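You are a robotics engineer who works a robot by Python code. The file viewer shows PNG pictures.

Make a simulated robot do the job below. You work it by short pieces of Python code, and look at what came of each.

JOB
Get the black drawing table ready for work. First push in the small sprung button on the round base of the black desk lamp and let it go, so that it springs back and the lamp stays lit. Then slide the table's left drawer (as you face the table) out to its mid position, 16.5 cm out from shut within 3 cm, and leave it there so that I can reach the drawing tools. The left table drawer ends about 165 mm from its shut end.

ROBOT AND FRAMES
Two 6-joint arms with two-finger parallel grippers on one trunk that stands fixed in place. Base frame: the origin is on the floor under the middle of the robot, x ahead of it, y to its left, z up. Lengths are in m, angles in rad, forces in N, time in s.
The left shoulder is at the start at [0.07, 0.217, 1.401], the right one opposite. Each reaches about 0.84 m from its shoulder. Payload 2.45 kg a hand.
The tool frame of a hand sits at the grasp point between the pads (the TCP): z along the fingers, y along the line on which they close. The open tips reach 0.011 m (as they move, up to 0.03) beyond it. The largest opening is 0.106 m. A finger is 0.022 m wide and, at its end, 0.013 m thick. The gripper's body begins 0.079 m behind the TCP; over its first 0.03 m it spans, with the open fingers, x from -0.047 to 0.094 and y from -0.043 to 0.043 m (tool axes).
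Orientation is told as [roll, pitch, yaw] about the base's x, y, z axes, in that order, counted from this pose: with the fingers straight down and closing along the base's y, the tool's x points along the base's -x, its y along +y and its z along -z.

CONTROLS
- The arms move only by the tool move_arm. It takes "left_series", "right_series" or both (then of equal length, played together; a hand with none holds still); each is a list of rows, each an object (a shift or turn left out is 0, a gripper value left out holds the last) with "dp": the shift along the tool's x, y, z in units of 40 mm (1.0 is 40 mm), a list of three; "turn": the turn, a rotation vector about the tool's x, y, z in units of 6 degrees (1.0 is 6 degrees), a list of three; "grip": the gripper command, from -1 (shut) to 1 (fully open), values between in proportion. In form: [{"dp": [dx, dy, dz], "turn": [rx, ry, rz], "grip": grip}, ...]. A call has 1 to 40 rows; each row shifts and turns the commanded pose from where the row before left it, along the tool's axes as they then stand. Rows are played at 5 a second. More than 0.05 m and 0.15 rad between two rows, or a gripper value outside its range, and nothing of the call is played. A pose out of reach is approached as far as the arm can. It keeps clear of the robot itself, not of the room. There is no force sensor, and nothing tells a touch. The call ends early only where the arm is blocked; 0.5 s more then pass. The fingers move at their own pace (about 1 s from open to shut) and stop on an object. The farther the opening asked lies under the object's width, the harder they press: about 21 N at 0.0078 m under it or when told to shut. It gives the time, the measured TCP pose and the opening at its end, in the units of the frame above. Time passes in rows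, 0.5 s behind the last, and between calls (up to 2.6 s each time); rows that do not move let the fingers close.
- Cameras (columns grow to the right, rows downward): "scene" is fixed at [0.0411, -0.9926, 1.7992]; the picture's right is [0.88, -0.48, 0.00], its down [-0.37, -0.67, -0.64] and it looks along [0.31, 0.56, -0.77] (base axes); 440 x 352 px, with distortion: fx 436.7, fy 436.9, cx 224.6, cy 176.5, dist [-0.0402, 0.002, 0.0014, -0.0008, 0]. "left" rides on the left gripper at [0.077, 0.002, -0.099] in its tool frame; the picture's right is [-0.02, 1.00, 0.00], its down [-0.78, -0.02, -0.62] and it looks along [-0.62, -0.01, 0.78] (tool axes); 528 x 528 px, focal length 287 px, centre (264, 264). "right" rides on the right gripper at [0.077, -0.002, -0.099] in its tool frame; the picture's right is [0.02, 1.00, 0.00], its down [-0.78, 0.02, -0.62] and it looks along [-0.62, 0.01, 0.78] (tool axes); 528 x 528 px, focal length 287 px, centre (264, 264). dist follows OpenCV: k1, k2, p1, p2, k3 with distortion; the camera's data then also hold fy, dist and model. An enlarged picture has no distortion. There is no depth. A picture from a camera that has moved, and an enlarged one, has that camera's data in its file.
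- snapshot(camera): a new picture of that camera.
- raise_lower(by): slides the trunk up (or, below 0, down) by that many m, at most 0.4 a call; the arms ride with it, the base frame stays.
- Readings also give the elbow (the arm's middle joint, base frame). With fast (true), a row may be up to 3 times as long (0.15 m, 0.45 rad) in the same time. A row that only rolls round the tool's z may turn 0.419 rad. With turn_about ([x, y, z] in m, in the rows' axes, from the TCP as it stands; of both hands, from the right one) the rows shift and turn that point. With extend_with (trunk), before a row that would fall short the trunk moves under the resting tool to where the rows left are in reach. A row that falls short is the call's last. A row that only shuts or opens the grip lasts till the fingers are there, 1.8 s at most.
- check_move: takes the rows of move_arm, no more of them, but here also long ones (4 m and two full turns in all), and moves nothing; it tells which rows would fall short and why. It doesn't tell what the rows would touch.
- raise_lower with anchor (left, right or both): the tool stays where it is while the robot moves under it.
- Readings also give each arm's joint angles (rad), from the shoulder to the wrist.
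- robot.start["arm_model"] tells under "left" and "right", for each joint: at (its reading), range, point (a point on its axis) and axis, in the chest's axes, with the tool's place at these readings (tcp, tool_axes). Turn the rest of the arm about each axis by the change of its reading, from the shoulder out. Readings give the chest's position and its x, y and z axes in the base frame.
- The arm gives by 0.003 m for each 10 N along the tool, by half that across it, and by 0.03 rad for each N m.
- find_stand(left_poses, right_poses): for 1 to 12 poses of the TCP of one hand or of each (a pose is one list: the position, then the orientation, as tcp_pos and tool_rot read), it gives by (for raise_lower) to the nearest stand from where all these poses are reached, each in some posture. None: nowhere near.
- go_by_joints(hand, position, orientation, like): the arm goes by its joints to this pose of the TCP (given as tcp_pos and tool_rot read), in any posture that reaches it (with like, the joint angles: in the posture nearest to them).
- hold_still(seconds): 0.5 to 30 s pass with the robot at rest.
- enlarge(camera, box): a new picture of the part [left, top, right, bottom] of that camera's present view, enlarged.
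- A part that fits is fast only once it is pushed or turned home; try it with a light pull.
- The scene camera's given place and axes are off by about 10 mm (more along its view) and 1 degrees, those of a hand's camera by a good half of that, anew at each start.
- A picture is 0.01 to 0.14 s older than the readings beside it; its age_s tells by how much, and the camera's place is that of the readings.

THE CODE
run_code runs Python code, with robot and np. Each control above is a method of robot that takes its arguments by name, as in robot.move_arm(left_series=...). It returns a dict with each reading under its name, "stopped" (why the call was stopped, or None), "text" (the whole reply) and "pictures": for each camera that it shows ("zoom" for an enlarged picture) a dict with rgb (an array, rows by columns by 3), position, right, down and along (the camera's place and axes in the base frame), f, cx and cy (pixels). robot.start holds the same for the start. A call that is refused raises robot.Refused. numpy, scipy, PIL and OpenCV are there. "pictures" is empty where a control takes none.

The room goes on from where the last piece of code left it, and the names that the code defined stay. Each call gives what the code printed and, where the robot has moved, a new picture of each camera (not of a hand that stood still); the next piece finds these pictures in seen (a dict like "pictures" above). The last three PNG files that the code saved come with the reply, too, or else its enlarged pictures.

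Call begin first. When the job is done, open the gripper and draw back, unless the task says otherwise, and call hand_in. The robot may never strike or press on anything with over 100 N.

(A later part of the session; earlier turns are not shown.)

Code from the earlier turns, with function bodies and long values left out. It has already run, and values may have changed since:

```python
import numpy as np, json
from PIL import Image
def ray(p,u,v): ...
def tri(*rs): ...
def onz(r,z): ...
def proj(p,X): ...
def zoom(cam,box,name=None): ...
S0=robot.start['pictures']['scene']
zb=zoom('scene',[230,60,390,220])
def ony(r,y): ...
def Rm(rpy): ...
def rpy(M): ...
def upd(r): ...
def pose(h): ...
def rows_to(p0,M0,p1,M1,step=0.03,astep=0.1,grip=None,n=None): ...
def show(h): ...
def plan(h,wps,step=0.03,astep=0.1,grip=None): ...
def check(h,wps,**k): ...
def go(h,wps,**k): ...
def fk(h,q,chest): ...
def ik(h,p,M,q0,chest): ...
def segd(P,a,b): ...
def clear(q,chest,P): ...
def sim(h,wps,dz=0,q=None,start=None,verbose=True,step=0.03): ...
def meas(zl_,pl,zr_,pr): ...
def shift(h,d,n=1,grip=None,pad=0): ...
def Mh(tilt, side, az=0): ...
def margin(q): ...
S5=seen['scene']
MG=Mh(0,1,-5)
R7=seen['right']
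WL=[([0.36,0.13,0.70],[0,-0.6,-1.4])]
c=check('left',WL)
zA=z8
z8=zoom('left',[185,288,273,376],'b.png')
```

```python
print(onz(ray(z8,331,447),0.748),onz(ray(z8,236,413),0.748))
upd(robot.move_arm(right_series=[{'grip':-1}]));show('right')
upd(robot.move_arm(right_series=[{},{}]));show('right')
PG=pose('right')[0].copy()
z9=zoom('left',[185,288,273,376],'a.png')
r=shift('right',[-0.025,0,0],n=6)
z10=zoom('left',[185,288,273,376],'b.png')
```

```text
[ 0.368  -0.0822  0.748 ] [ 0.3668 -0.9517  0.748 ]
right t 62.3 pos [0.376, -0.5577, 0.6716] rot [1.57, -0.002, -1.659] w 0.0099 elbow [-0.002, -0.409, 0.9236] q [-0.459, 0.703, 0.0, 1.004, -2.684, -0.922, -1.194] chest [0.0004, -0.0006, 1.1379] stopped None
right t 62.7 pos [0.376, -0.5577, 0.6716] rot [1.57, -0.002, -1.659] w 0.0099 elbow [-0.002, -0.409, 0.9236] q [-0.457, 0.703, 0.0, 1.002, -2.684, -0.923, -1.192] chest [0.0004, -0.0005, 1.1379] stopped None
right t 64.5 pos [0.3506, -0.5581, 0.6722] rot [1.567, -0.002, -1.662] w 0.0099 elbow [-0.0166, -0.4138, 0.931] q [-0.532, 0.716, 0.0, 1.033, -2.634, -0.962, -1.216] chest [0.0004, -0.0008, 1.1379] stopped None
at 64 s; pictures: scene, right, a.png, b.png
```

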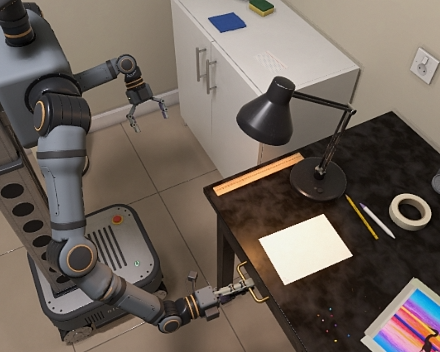

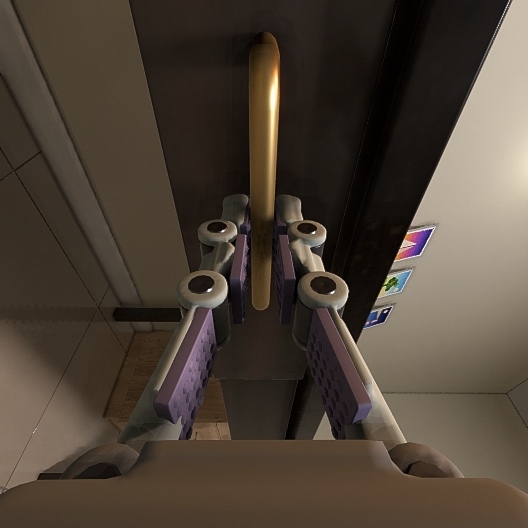

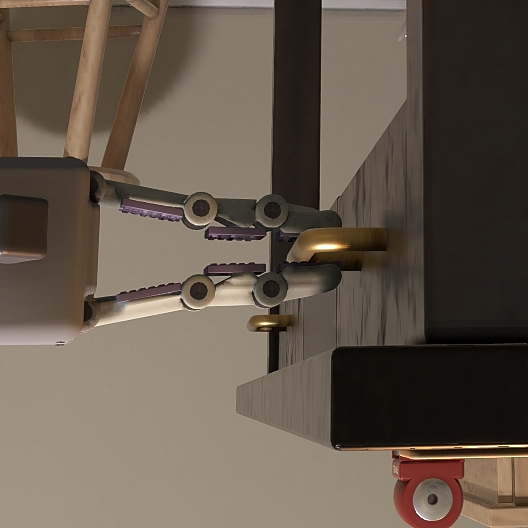

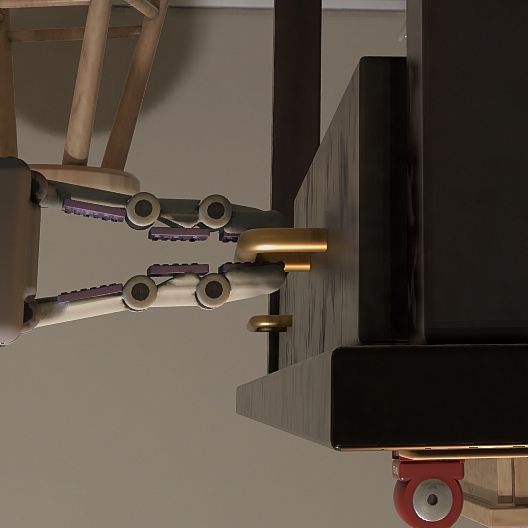

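```python
p,M=pose('right')
d=(PG[0]-0.165)-p[0];print(d)
c=robot.check_move(right_series=rows_to(p,M,p+[d,0,0],M,n=20));print(c['text'])
if 'every row' in c['text']:
    r=shift('right',[d,0,0],n=24,pad=2)
    print('pulled',PG-pose('right')[0])
    z11=zoom('left',[150,270,280,400],'b.png')
```

```text
-0.13960000000000003
every row is in reach
right t 69.8 pos [0.2092, -0.5578, 0.672] rot [1.569, -0.001, -1.661] w 0.0099 elbow [-0.0752, -0.4112, 0.9629] q [-0.82, 0.709, 0.0, 1.016, -2.534, -1.248, -1.232] chest [-0.0, -0.0006, 1.1379] stopped None
pulled [ 0.1668  0.0001 -0.0004]
at 70 s; pictures: scene, right, b.png
```

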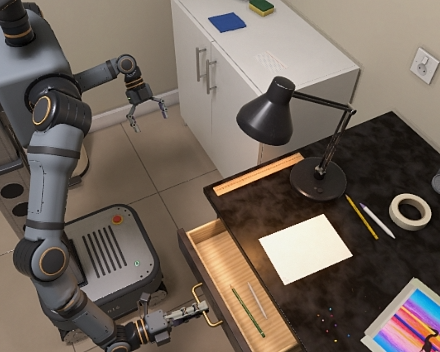

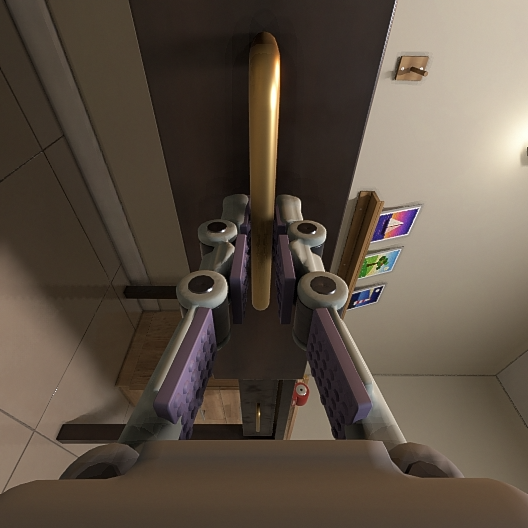

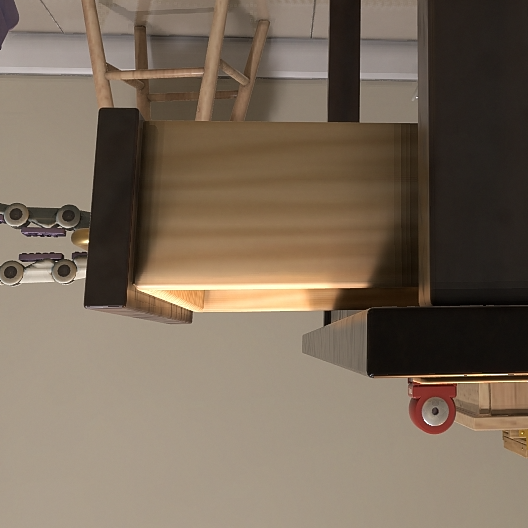

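```python
upd(robot.move_arm(right_series=[{'grip':0.0}]));show('right')
p,M=pose('right')
W=[(p+[-0.06,0,0],None),(p+[-0.11,0,0],None)]
sim('right',W);c=check('right',W)
if 'every row' in c['text']:
    r=go('right',W,step=0.015)
    upd(robot.move_arm(right_series=[{'grip':1}]))
    upd(robot.hold_still(seconds=3));show('right')
z12=zoom('left',[150,270,280,400],'b.png')
```

```text
right t 70.8 pos [0.2095, -0.5568, 0.6715] rot [1.57, 0.001, -1.662] w 0.0525 elbow [-0.0765, -0.4099, 0.9623] q [-0.822, 0.709, 0.0, 1.018, -2.534, -1.246, -1.232] chest [-0.0002, -0.0007, 1.1379] stopped None
[ 0.18  -0.557  0.672] [-0.84  0.69  0.    0.97 -2.54 -1.31 -1.21] 0.0 [0.452 0.506 0.516 0.505] elb [-0.08 -0.41  0.96]
[ 0.15  -0.557  0.672] [-0.86  0.67  0.    0.92 -2.56 -1.38 -1.19] 0.0 [0.458 0.518 0.535 0.525] elb [-0.09 -0.4   0.96]
[ 0.124 -0.557  0.672] [-0.87  0.65  0.    0.86 -2.57 -1.44 -1.17] 0.0 [0.462 0.528 0.551 0.542] elb [-0.1  -0.4   0.96]
[ 0.099 -0.557  0.672] [-0.87  0.63  0.    0.79 -2.59 -1.51 -1.14] 0.0 [0.465 0.537 0.567 0.559] elb [-0.1  -0.39  0.96]
every row is in reach
right t 72.9 pos [0.0998, -0.5557, 0.6725] rot [1.566, 0.0, -1.658] w 0.0528 elbow [-0.0962, -0.3911, 0.9609] q [-0.88, 0.627, 0.0, 0.796, -2.592, -1.511, -1.152] chest [-0.0006, -0.0004, 1.1384] stopped None
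right t 76.8 pos [0.1002, -0.5558, 0.6724] rot [1.566, 0.001, -1.658] w 0.1059 elbow [-0.098, -0.3912, 0.9616] q [-0.88, 0.628, 0.0, 0.798, -2.592, -1.51, -1.15] chest [-0.0005, -0.0004, 1.1384] stopped None
at 77 s; pictures: scene, right, b.png
```

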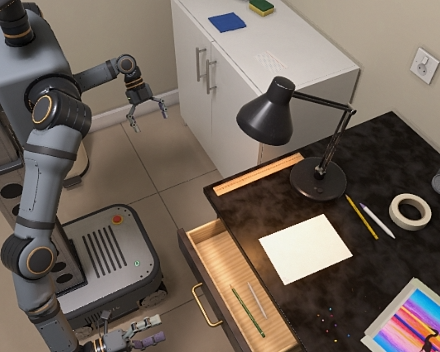

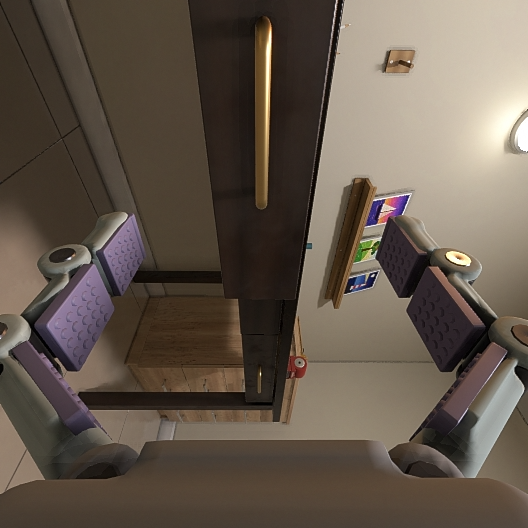

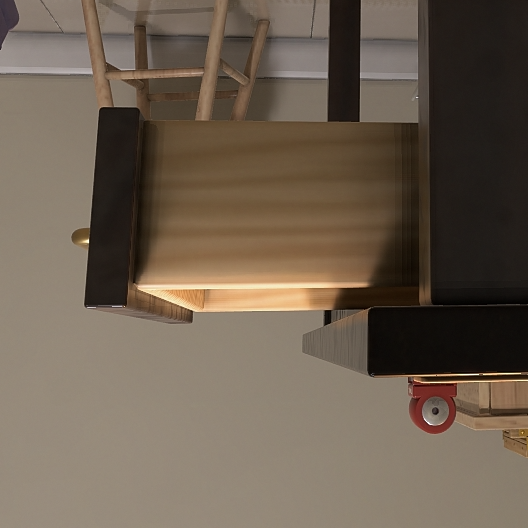

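```python
a=ony(ray(zA,287,260),-0.605);b=ony(ray(z12,71,237),-0.605);print('handle shut/open',a,b,a[0]-b[0])
Sf=robot.snapshot(camera='scene')['pictures']['scene']
Image.fromarray(np.hstack([S0['rgb'],Sf['rgb']])).resize((1320,528)).save('a.png')
zf=zoom('scene',[230,60,390,220])
Image.fromarray(np.hstack([zb['rgb'],zf['rgb']])).save('b.png')
```

```text
handle shut/open [ 0.3827 -0.605   0.6759] [ 0.1995 -0.605   0.6667] 0.18322929347392067
at 77 s; pictures: a.png, b.png
```

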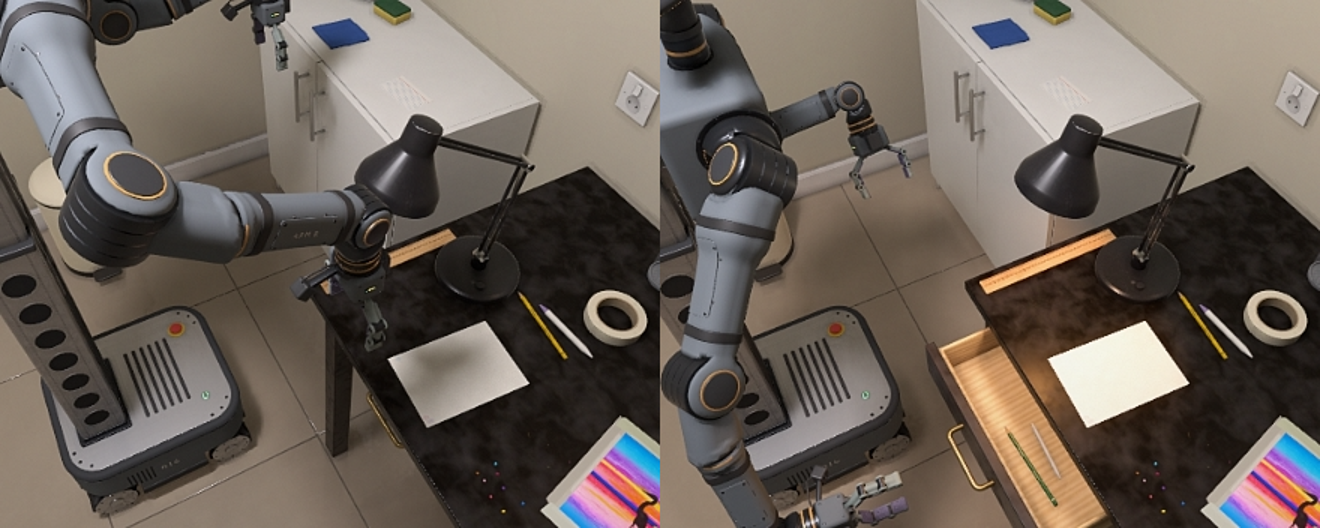

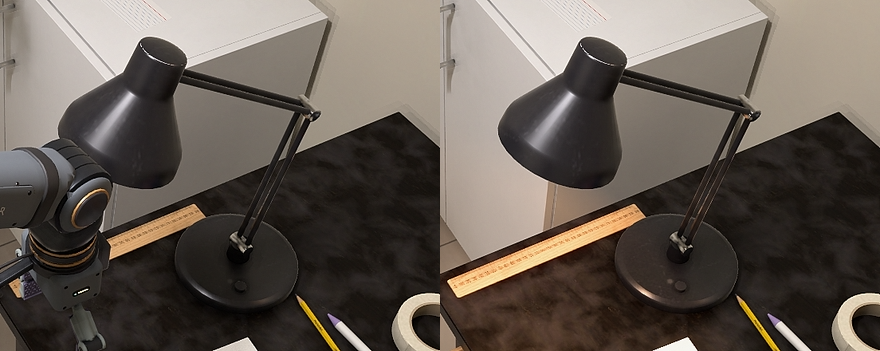

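```python
a=ony(ray(zA,300,240),-0.51);b=ony(ray(z12,71,237),-0.51);print('near end, left cam',a,b,a[0]-b[0])
Rf=robot.snapshot(camera='right')['pictures']['right']
print('right cam, far end', ony(ray(R7,255,17),-0.618), ony(ray(Rf,263,16),-0.618))
print('right cam, near end', ony(ray(R7,254,199),-0.498), ony(ray(Rf,262,208),-0.498))
print('scene', onz(ray(S5,247.5,263),0.674), onz(ray(Sf,193,289),0.674))
```

```text
near end, left cam [ 0.3839 -0.51    0.6746] [ 0.2155 -0.51    0.6748] 0.16837064560511344
right cam, far end [ 3.0298 -0.618   0.604 ] [ 3.0626 -0.618   0.6505]
right cam, near end [ 0.2038 -0.498   0.6749] [ 0.0523 -0.498   0.6706]
scene [ 0.3945 -0.4805  0.674 ] [ 0.2209 -0.4782  0.674 ]
at 77 s; pictures: none, as the robot has not moved
```

Request:
hand_in()

```text
Handed in.
```

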